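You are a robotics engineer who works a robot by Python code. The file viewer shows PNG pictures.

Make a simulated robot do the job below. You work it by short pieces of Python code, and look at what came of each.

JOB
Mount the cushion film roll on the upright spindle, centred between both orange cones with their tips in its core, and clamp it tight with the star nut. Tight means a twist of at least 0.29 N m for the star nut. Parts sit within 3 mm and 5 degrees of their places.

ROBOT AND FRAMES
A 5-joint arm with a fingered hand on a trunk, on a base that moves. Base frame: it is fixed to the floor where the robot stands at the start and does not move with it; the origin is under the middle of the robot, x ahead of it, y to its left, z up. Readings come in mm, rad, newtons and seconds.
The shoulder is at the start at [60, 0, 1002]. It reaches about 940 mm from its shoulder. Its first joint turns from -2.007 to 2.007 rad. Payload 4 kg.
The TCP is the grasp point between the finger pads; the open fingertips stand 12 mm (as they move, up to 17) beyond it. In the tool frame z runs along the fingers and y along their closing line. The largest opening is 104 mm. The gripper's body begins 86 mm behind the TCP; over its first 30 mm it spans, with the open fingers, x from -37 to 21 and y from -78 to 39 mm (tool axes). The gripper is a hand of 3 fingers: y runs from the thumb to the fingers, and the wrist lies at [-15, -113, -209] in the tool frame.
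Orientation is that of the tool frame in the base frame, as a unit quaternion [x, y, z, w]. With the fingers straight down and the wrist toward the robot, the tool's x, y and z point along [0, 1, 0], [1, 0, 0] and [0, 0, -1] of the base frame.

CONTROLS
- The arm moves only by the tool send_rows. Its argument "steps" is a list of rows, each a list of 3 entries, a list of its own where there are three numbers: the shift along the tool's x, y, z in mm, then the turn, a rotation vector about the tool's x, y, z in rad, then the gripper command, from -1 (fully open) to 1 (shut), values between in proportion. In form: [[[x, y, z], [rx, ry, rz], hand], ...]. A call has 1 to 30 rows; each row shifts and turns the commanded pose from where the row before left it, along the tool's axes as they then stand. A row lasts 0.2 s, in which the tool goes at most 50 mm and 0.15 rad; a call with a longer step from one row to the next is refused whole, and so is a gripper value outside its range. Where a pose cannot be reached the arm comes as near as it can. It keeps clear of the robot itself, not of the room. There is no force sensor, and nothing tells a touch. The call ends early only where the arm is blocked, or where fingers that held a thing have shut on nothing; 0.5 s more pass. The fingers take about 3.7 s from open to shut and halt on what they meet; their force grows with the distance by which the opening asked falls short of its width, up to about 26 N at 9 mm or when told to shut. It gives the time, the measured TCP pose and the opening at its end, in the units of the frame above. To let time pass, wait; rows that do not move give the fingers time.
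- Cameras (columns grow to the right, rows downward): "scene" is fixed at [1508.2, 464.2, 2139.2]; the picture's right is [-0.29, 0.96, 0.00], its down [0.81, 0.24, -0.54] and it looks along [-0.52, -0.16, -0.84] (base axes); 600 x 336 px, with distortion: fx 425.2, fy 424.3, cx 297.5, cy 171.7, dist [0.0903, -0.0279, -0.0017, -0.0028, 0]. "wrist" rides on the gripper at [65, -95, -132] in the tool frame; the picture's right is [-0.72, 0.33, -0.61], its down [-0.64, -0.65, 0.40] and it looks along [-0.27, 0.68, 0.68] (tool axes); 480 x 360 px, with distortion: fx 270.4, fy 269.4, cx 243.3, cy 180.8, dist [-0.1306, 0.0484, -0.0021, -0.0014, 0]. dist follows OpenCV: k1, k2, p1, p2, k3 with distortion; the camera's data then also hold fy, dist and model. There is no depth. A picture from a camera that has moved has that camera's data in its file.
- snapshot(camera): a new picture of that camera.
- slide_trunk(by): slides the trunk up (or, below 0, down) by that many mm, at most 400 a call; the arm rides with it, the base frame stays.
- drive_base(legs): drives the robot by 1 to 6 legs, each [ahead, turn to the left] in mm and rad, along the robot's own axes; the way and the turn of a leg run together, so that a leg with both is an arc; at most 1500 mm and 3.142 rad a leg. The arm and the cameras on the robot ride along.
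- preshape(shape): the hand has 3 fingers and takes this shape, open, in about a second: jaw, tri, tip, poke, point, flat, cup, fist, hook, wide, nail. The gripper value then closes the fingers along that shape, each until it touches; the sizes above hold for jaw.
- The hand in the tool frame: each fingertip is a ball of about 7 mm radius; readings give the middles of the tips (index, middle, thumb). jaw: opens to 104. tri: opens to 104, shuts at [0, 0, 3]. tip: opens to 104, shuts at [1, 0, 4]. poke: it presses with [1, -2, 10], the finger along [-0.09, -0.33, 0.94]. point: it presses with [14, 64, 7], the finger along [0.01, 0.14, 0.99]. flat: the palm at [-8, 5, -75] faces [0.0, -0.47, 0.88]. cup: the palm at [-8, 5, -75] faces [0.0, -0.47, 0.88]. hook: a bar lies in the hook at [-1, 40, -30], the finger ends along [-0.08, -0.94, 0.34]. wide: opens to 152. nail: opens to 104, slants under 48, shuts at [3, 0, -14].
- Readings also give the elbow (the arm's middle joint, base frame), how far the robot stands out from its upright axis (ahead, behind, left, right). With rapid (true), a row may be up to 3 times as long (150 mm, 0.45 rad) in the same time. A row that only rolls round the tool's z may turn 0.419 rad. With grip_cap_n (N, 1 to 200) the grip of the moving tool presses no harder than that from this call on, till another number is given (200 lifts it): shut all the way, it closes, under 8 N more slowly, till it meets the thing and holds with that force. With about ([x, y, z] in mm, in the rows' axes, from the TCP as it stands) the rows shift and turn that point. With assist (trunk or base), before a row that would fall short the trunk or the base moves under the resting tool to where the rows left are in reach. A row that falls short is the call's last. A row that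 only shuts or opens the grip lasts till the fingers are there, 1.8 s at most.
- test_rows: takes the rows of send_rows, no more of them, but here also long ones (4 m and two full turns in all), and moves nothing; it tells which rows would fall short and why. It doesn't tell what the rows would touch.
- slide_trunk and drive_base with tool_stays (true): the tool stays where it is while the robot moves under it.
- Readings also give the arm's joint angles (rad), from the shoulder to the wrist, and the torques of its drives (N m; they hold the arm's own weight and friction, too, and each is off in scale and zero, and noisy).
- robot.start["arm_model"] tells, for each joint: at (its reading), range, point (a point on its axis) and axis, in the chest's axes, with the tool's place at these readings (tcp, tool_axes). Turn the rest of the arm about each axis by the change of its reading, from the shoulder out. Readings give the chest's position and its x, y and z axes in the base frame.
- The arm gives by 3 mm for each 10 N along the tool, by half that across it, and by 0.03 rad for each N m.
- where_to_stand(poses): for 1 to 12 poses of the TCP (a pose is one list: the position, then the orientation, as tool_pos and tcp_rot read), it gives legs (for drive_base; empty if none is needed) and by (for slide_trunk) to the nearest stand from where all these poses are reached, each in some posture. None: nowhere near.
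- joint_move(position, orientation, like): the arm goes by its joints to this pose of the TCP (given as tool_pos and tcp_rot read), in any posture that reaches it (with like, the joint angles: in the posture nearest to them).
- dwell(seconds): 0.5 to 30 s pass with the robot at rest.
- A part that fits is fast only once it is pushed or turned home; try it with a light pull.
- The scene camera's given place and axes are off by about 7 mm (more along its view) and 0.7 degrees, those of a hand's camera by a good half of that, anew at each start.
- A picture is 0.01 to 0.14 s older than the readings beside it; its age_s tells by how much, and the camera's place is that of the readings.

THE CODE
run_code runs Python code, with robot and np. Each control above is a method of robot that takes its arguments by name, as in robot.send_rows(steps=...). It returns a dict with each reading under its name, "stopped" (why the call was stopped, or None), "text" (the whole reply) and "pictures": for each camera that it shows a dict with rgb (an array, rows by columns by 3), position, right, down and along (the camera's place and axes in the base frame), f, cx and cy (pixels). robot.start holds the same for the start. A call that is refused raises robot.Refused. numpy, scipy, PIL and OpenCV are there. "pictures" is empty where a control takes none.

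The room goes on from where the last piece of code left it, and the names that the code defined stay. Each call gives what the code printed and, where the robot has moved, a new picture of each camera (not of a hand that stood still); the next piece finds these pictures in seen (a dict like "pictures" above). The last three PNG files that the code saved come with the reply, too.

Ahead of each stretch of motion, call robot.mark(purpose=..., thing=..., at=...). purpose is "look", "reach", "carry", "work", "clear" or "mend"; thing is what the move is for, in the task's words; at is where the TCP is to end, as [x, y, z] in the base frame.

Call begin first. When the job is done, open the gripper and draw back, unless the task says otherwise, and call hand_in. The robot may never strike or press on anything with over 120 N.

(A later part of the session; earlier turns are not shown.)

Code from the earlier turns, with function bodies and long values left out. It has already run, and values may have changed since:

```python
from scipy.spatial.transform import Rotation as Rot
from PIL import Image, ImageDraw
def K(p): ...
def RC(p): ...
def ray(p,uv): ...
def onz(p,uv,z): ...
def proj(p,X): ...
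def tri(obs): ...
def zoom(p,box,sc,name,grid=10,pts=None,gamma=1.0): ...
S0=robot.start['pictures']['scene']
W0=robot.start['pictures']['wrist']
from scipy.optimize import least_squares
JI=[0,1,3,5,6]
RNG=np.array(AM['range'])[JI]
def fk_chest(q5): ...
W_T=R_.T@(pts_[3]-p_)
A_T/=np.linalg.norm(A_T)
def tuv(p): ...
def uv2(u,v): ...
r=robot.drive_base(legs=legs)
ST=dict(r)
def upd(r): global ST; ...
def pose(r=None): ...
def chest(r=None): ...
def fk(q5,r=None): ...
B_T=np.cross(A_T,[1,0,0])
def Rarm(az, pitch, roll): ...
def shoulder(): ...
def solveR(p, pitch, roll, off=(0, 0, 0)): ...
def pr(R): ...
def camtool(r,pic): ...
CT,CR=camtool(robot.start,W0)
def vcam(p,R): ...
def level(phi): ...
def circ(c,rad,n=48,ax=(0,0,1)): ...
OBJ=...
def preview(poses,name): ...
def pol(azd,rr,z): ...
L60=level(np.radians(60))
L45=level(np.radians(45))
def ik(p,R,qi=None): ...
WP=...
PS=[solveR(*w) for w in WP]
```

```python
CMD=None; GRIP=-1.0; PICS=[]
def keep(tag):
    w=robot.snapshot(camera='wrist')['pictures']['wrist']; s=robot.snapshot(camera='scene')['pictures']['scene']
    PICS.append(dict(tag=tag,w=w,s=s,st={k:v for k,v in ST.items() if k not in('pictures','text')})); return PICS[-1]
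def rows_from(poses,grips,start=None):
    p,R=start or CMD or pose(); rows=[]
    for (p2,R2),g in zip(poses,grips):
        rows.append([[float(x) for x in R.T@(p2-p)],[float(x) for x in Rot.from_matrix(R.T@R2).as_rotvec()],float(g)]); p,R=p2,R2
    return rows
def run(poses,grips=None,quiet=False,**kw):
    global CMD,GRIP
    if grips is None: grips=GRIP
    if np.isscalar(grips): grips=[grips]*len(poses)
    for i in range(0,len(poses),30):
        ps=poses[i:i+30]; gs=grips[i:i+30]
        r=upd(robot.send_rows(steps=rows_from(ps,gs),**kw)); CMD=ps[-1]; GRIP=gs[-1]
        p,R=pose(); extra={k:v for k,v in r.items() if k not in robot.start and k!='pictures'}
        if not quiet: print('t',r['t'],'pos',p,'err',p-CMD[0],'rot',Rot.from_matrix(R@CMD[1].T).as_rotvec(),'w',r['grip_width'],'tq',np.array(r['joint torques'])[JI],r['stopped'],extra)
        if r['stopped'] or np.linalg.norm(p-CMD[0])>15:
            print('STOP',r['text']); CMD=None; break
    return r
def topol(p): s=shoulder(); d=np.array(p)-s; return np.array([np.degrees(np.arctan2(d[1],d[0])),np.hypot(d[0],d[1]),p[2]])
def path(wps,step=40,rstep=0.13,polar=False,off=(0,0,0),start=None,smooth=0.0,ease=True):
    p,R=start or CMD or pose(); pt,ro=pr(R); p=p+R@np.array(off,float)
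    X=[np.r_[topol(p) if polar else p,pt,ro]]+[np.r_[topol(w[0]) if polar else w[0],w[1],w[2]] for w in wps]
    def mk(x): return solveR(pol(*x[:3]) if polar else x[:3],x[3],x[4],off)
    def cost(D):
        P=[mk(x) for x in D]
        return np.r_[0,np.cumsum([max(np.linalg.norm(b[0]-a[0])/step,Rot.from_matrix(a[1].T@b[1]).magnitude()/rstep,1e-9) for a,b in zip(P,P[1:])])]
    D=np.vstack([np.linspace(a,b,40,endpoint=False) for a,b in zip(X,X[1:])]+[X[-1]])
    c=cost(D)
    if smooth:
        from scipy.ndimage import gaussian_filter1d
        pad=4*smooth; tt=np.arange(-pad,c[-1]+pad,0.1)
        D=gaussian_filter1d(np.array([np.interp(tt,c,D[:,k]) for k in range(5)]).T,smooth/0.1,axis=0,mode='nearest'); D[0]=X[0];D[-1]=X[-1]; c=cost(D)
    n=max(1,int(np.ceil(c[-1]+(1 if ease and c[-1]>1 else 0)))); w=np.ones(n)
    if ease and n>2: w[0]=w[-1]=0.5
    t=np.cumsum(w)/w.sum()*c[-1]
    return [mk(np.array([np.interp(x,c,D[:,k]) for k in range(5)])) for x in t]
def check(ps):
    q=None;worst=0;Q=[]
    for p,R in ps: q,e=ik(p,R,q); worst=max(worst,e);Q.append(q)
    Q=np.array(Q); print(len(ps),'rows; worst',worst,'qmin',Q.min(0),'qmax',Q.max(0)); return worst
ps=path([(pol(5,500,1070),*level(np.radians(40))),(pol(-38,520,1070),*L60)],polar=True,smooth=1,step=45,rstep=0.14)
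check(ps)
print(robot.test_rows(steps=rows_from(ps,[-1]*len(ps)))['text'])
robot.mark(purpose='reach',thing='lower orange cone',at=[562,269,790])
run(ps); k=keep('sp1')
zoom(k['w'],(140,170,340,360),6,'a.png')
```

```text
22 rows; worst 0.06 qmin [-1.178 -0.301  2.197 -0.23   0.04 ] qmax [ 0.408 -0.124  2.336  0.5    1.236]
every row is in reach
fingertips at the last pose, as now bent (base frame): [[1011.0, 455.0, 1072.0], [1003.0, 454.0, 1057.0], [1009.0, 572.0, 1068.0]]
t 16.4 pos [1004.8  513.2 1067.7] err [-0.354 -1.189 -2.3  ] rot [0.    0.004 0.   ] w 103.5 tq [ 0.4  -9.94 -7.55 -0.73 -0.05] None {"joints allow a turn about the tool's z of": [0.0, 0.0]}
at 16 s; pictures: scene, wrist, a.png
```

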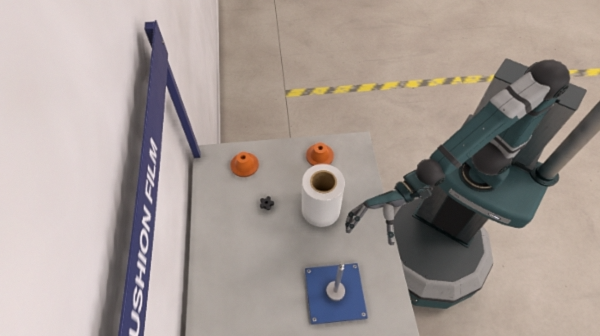

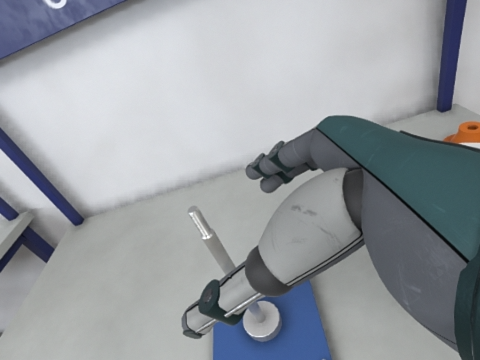

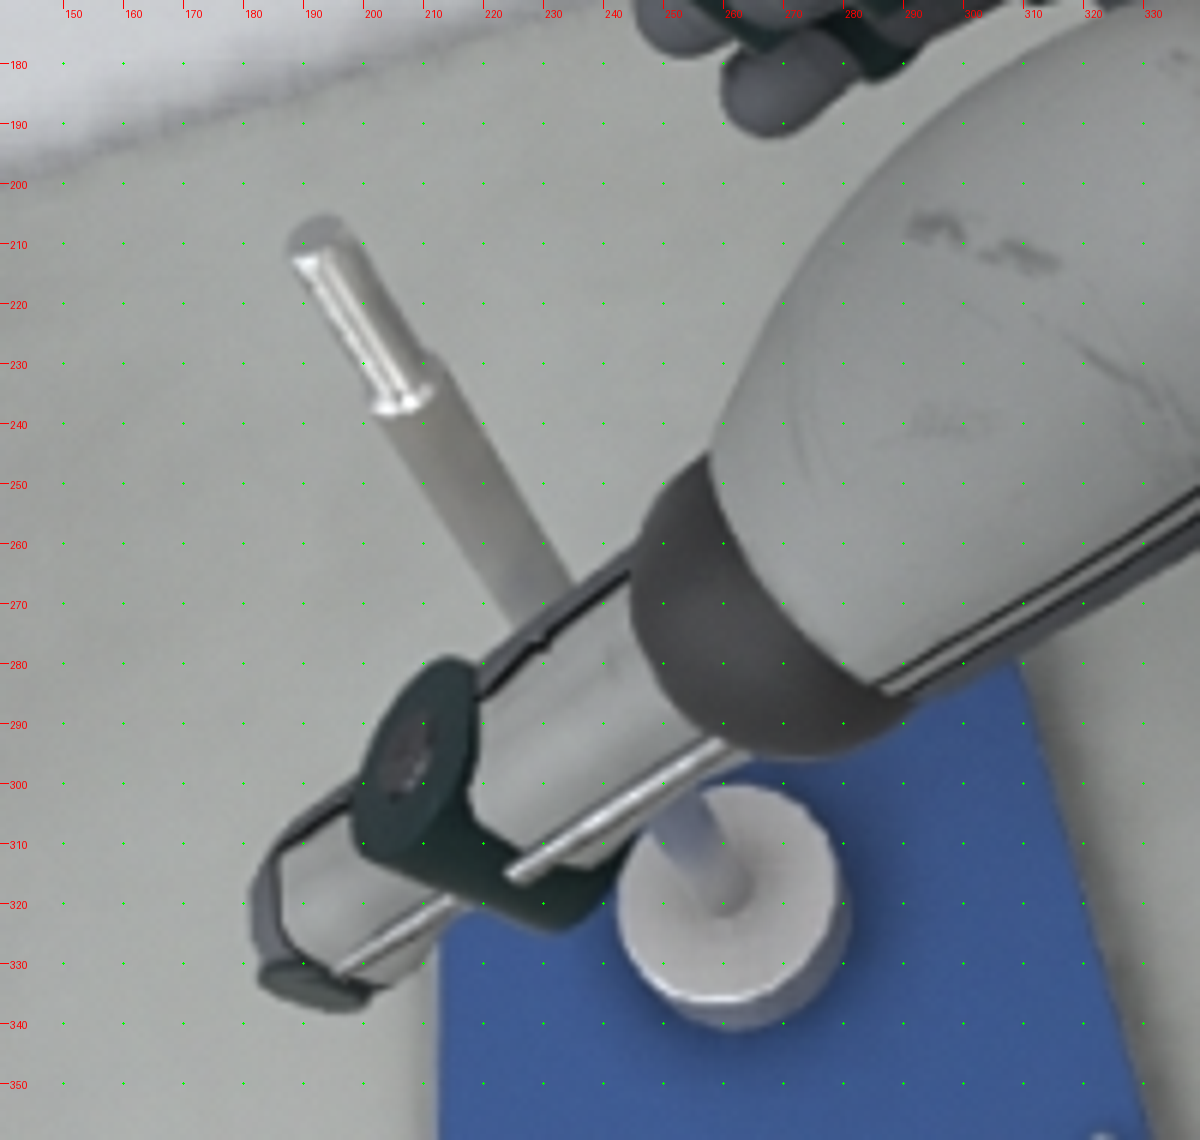

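```python
w=PICS[0]['w']
print(tri([(S0,(335.2,290)),(w,(260.7,318.3))]))
ps=path([(pol(-46,515,1065),*L60)],polar=True); run(ps); k=keep('sp2')
zoom(k['w'],(60,200,300,360),6,'a.png')
print(tri([(S0,(335.2,290)),(w,(260.7,318.3))]))
ps=path([(pol(-80,495,1040),*L60)],polar=True); check(ps); run(ps); k=keep('roll1')
zoom(k['w'],(0,100,480,360),3,'b.png',20)
```

```text
(array([1081.495,  462.127,  801.224]), [np.float64(3.0929664044539034), np.float64(3.0929664044539056)])
t 17.6 pos [ 955.3  462.9 1063.2] err [ 1.863 -0.973 -1.8  ] rot [ 0.004  0.006 -0.001] w 103.5 tq [ 0.35 -9.53 -7.49 -0.81 -0.1 ] None {"joints allow a turn about the tool's z of": [0.0, 0.0]}
(array([1081.495,  462.127,  801.224]), [np.float64(3.0929664044539034), np.float64(3.0929664044539056)])
9 rows; worst 0.03 qmin [ 0.585 -0.14   2.364 -0.33   1.236] qmax [ 1.145 -0.131  2.452 -0.251  1.236]
t 19.9 pos [ 682.1  344.4 1038.5] err [ 0.356 -2.453 -1.5  ] rot [0.001 0.004 0.005] w 103.5 tq [ 0.15 -8.49 -7.   -0.85 -0.05] None {"joints allow a turn about the tool's z of": [0.0, 0.0]}
at 20 s; pictures: scene, wrist, a.png, b.png
```

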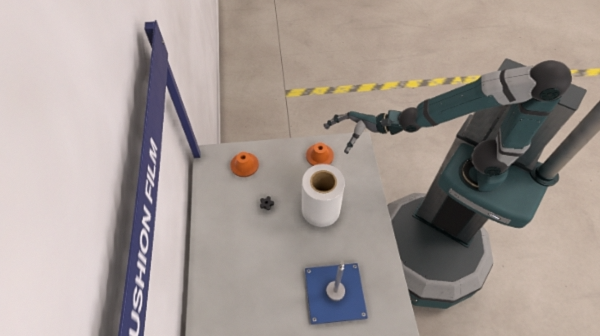

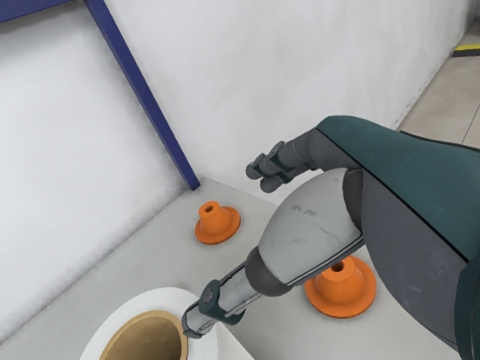

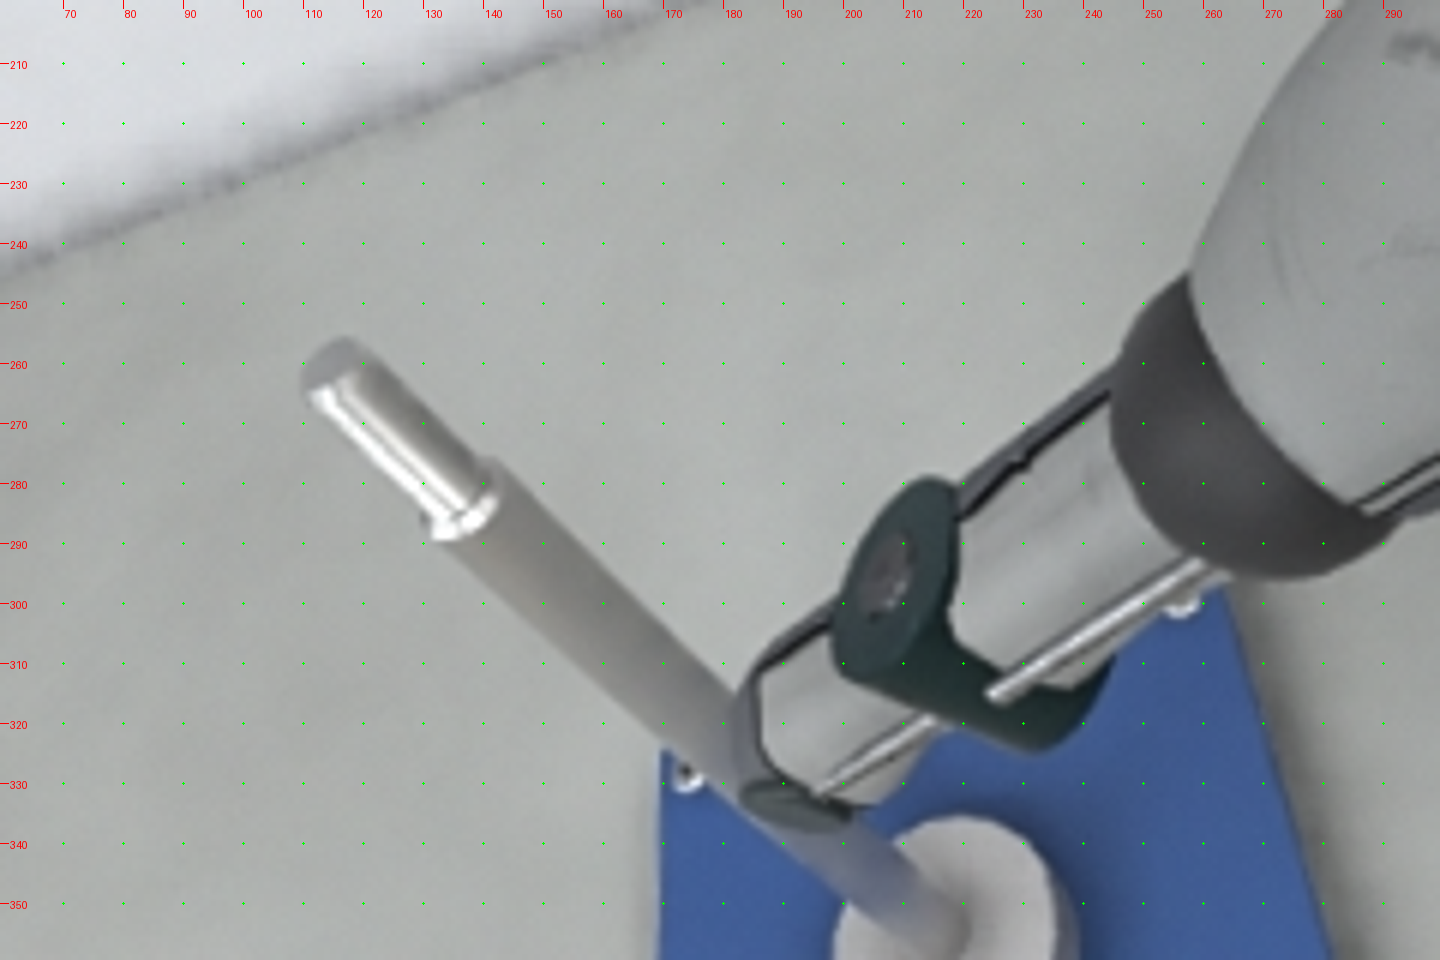

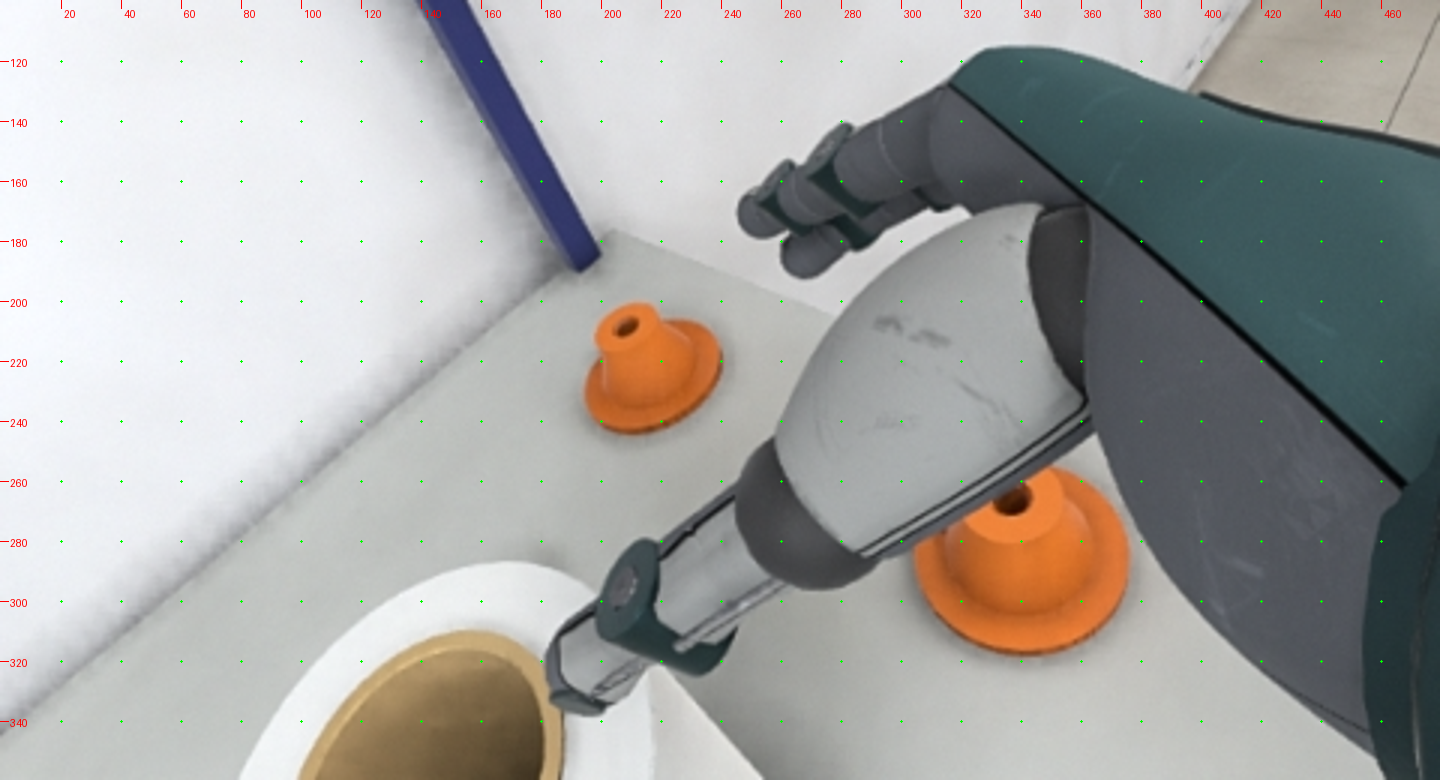

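```python
w1,w2,w3=[PICS[i]['w'] for i in range(3)]
zoom(w3,(185,192,250,252),16,'a.png')
zoom(w3,(295,245,385,325),12,'b.png')
zoom(w1,(430,110,480,155),16,'c.png')
print('tip',tri([(w1,(192.5,208.8)),(w2,(114.5,259.8))]))
print('shoulder',tri([(w1,(206.5,233)),(w2,(136,282))]))
print('coneA',tri([(w3,(336.8,265.8)),(S0,(320,147.3))]),tri([(w3,(336.8,265.8)),(W0,(337.5,362))]))
print('coneB',tri([(w3,(208,208.3)),(S0,(242.6,156.8))]),tri([(w3,(208,208.3)),(w1,(472.5,128))]))
for k in PICS: 
    p,R=pose(k['st']); print(proj(k['w'],p+np.array(k['st']['fingertips'])@R.T).round(1).tolist(), camtool(k['st'],k['w'])[0], fk(np.array(k['st']['joint angles'])[JI],k['st'])[0]-p, k['st']['chest position'])
```

```text
tip (array([1091.131,  456.782, 1030.465]), [np.float64(0.93706751366056), np.float64(0.9370675136604657)])
shoulder (array([1091.612,  457.325,  992.979]), [np.float64(1.0771579373990923), np.float64(1.0771579373994045)])
coneA (array([576.437, 274.169, 822.481]), [np.float64(4.732433973828701), np.float64(4.732433973828642)]) (array([575.324, 274.882, 808.812]), [np.float64(3.868005210438757), np.float64(3.868005210438815)])
coneB (array([699.534,   5.625, 816.408]), [np.float64(4.706155637159581), np.float64(4.706155637159437)]) (array([703.251,  -9.743, 800.533]), [np.float64(0.014635049866134068), np.float64(0.014635049866186247)])
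[[257.4, 173.7], [270.8, 186.5], [199.9, 324.2]] [  66.654  -94.518 -130.986] [ 0.56  -0.243  0.22 ] [538.9, 853.7, 1002.1]
[[254.3, 174.0], [267.7, 186.8], [195.0, 323.5]] [  64.789  -94.126 -133.208] [-0.197 -2.149  1.459] [539.0, 853.7, 1002.1]
[[257.1, 171.9], [270.4, 184.7], [199.7, 319.8]] [  66.079  -96.253 -131.989] [ 1.934 -0.502 -0.013] [539.0, 853.7, 1002.1]
at 20 s; pictures: a.png, b.png, c.png
```

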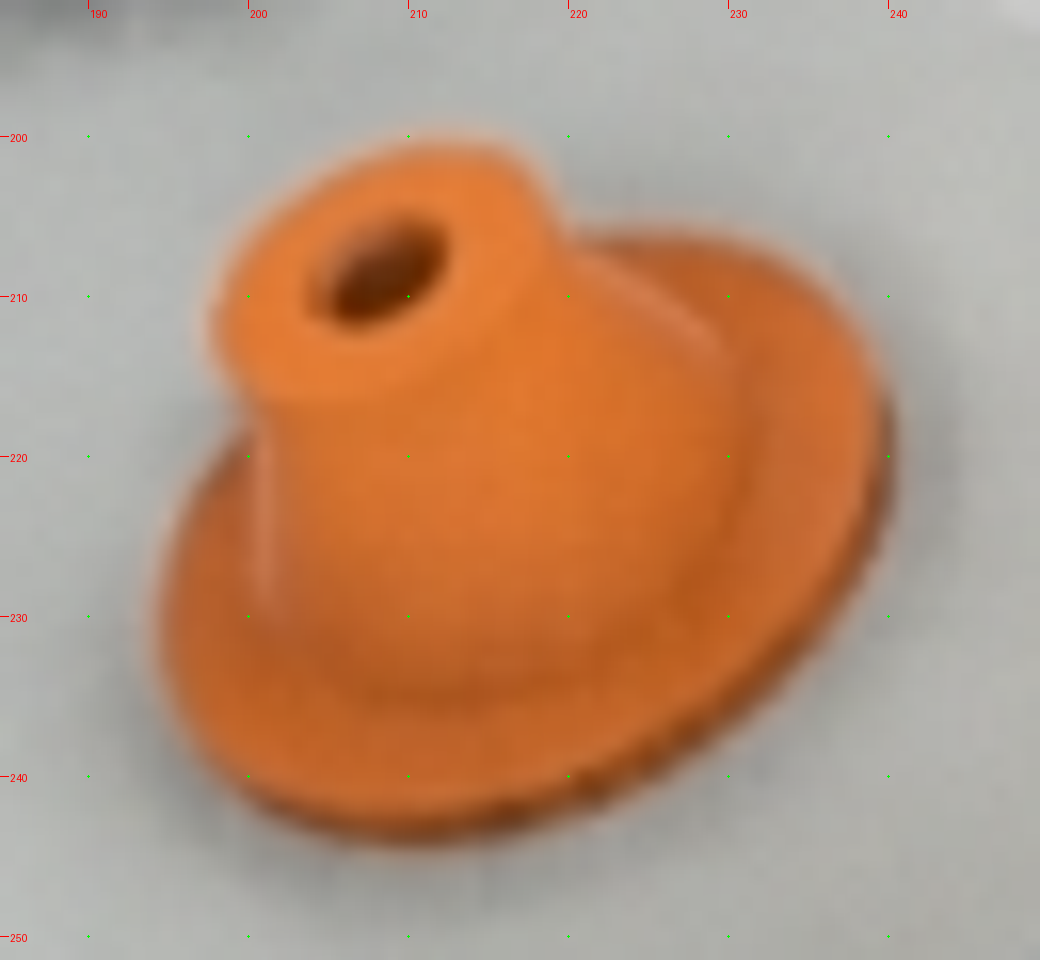

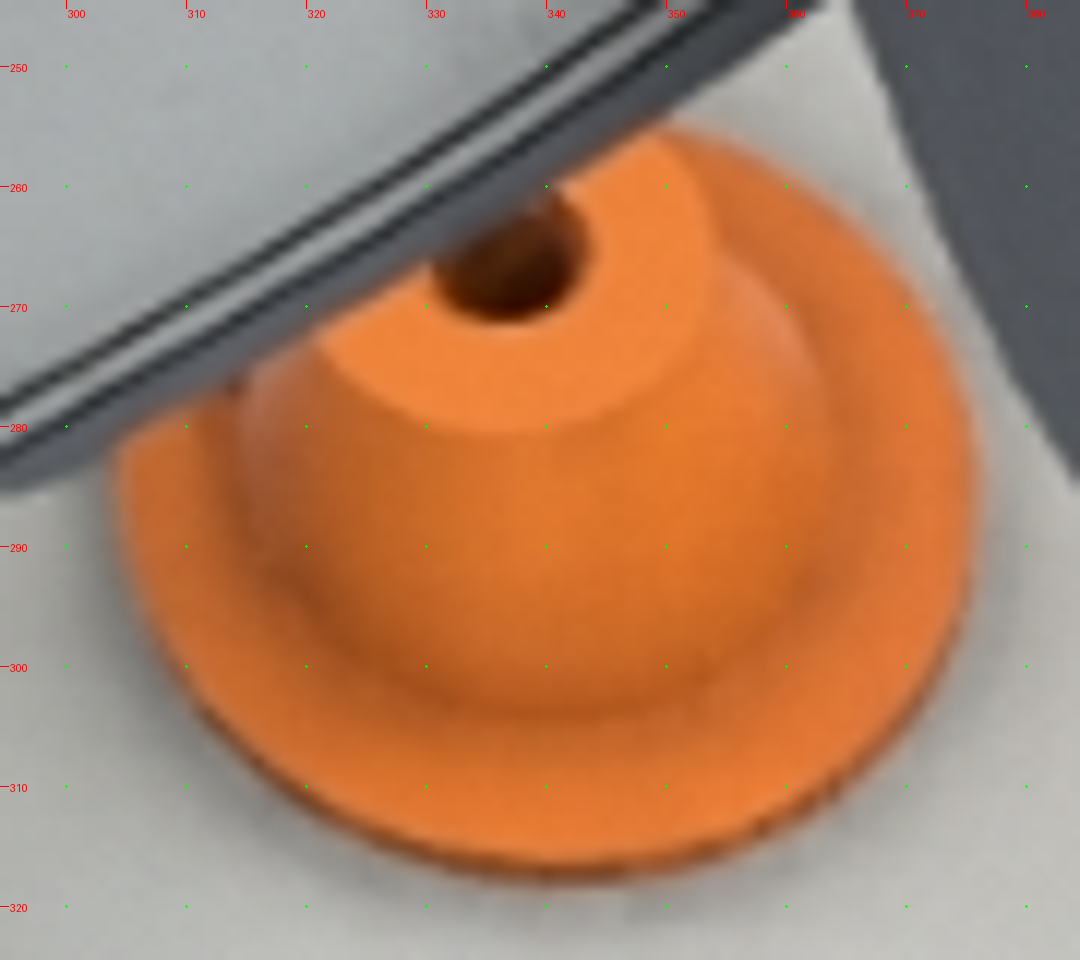

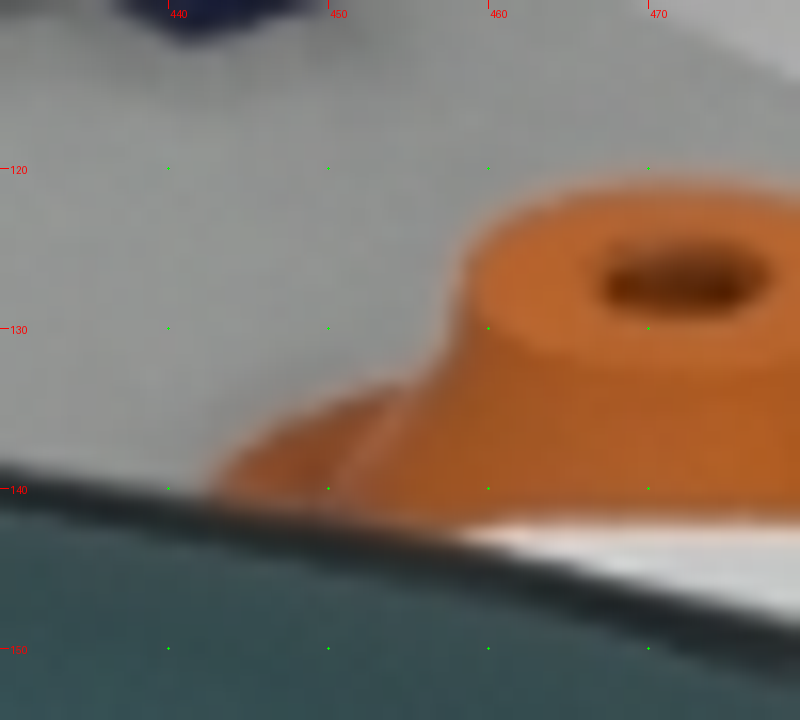

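```python
for k in [dict(w=W0,st=robot.start)]+PICS:
    p,R,_=fk(np.array(k['st']['joint angles'])[JI],k['st']); pm,Rm=pose(k['st'])
    print(R.T@(k['w']['position']-p), Rot.from_matrix(CR.T@R.T@RC(k['w'])).as_rotvec()*1000,'|',Rm.T@(k['w']['position']-pm),Rot.from_matrix(CR.T@Rm.T@RC(k['w'])).as_rotvec()*1000)
for i in range(3):
    x=robot.snapshot(camera='wrist'); print(x['text'],x['pictures']['wrist']['position'],x['pictures']['wrist']['along'])
print(seen['wrist']['position'],seen['wrist']['along'],ST['pictures'].keys())
if 'wrist' in ST['pictures']: print(ST['pictures']['wrist']['position'])
```

```text
[  63.945  -94.383 -132.869] [-1.114 -0.837 -0.784] | [  63.474  -94.278 -132.183] [-0.  0.  0.]
[  66.026  -94.775 -131.422] [ 1.649  1.592 -1.182] | [  66.654  -94.518 -130.986] [ 1.108  2.569 -0.311]
[  64.114  -95.948 -132.516] [-1.396  3.16  -1.725] | [  64.789  -94.126 -133.208] [ 2.101  0.784 -1.264]
[  65.225  -95.382 -133.442] [-0.329  1.913 -1.197] | [  66.079  -96.253 -131.989] [-0.727  1.304 -1.845]
taken [ 689.1  470.1 1161.8] [-0.138 -0.808 -0.573]
taken [ 689.1  470.1 1161.8] [-0.138 -0.808 -0.573]
taken [ 689.1  470.1 1161.8] [-0.138 -0.808 -0.573]
[ 689.1  470.1 1161.8] [-0.138 -0.808 -0.573] dict_keys([])
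at 20 s; pictures: none, as the robot has not moved
```

```python
L40=level(np.radians(40))
pg,Rg=solveR((576,272,805),*L40)
pre=pg-65*Rg[:,2]
ps=path([((612,325,960),*L45),(pre,*L40)],smooth=0.8); check(ps)
run(ps,list(np.linspace(-1,-0.6,len(ps)))); k=keep('preA')
print(ST['fingertips'])
zoom(k['w'],(130,140,330,310),7,'a.png')
```

```text
7 rows; worst 0.01 qmin [ 1.171 -0.11   2.301 -0.443  0.949] qmax [ 1.404  0.372  2.443 -0.281  1.199]
t 21.7 pos [547.5 300.7 853.2] err [ 0.368 -1.504 -1.593] rot [0.002 0.001 0.005] w 83.1 tq [  0.26 -17.66  -4.74  -0.74  -0.05] None {"joints allow a turn about the tool's z of": [0.0, 0.0]}
[[5.9, 48.6, 3.1], [-10.9, 48.9, 4.9], [-0.2, -49.7, 3.2]]
at 22 s; pictures: scene, wrist, a.png
```

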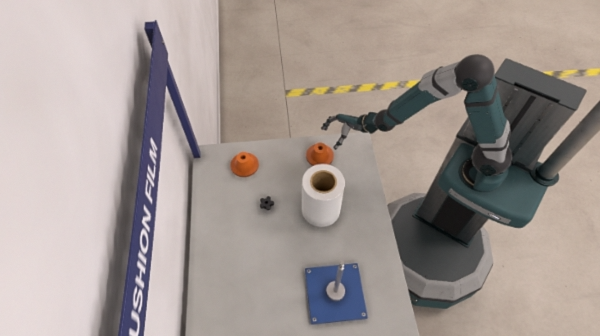

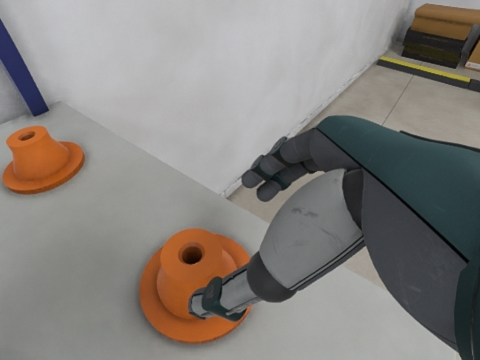

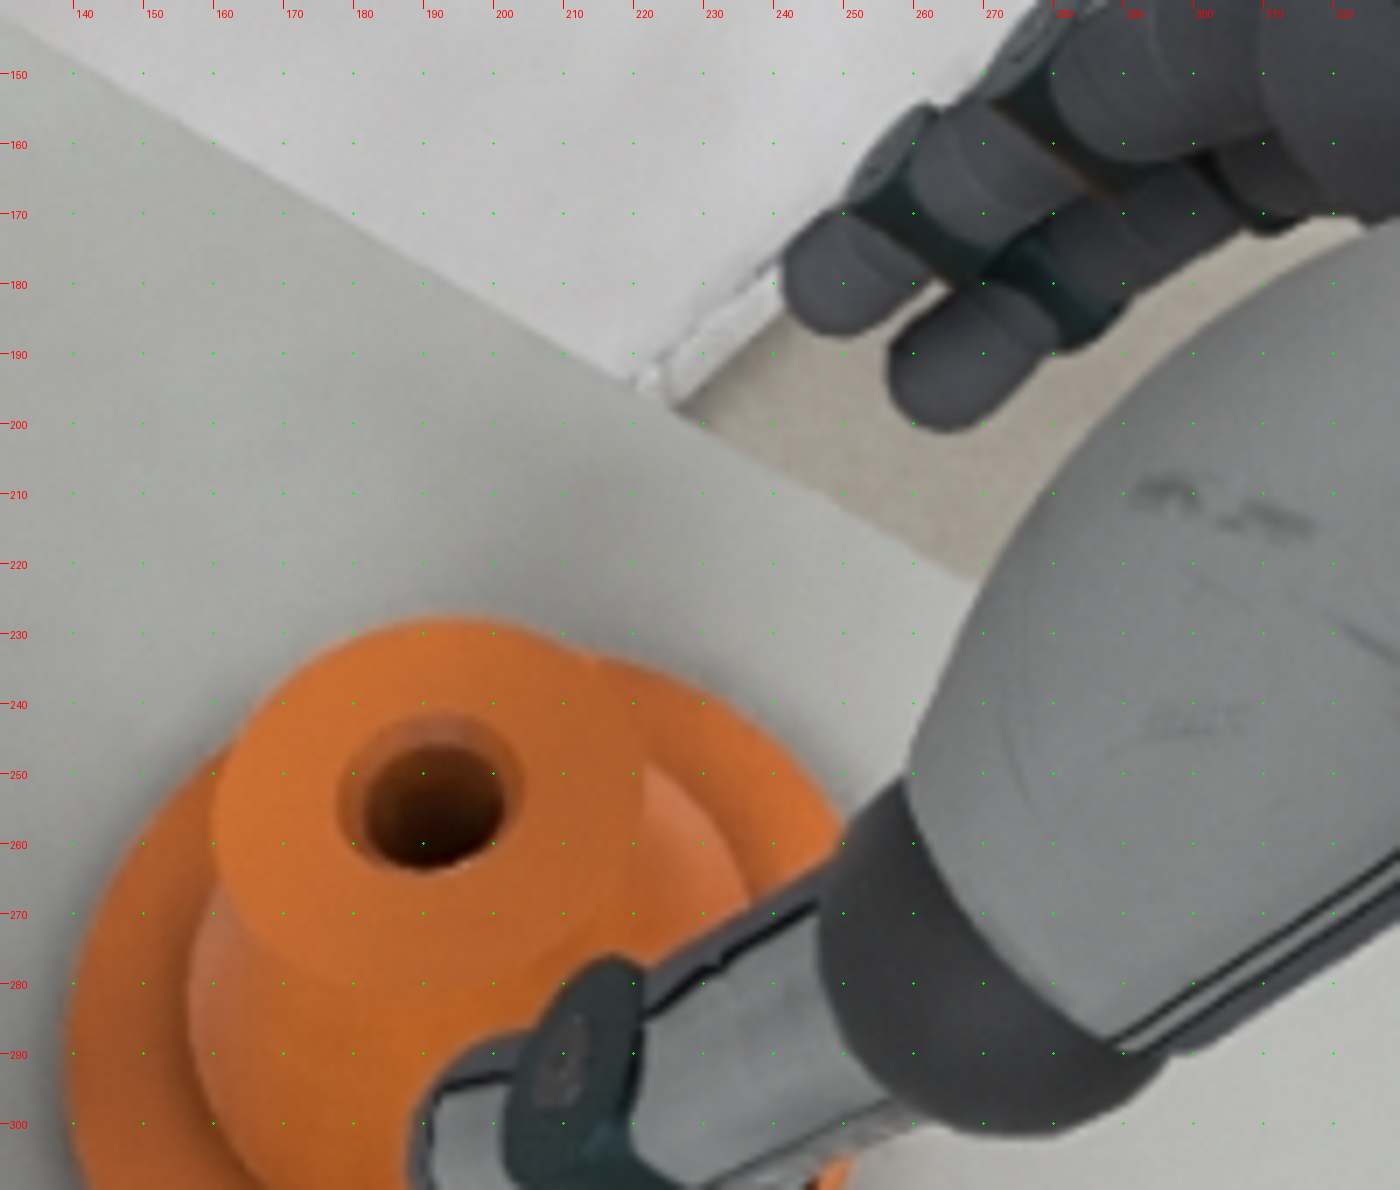

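```python
w4=PICS[3]['w']
zoom(w4,(0,95,100,205),11,'a.png')
zoom(w4,(130,220,265,355),9,'b.png')
zoom(w3,(70,275,260,360),7,'c.png')
```

```text
at 22 s; pictures: a.png, b.png, c.png
```

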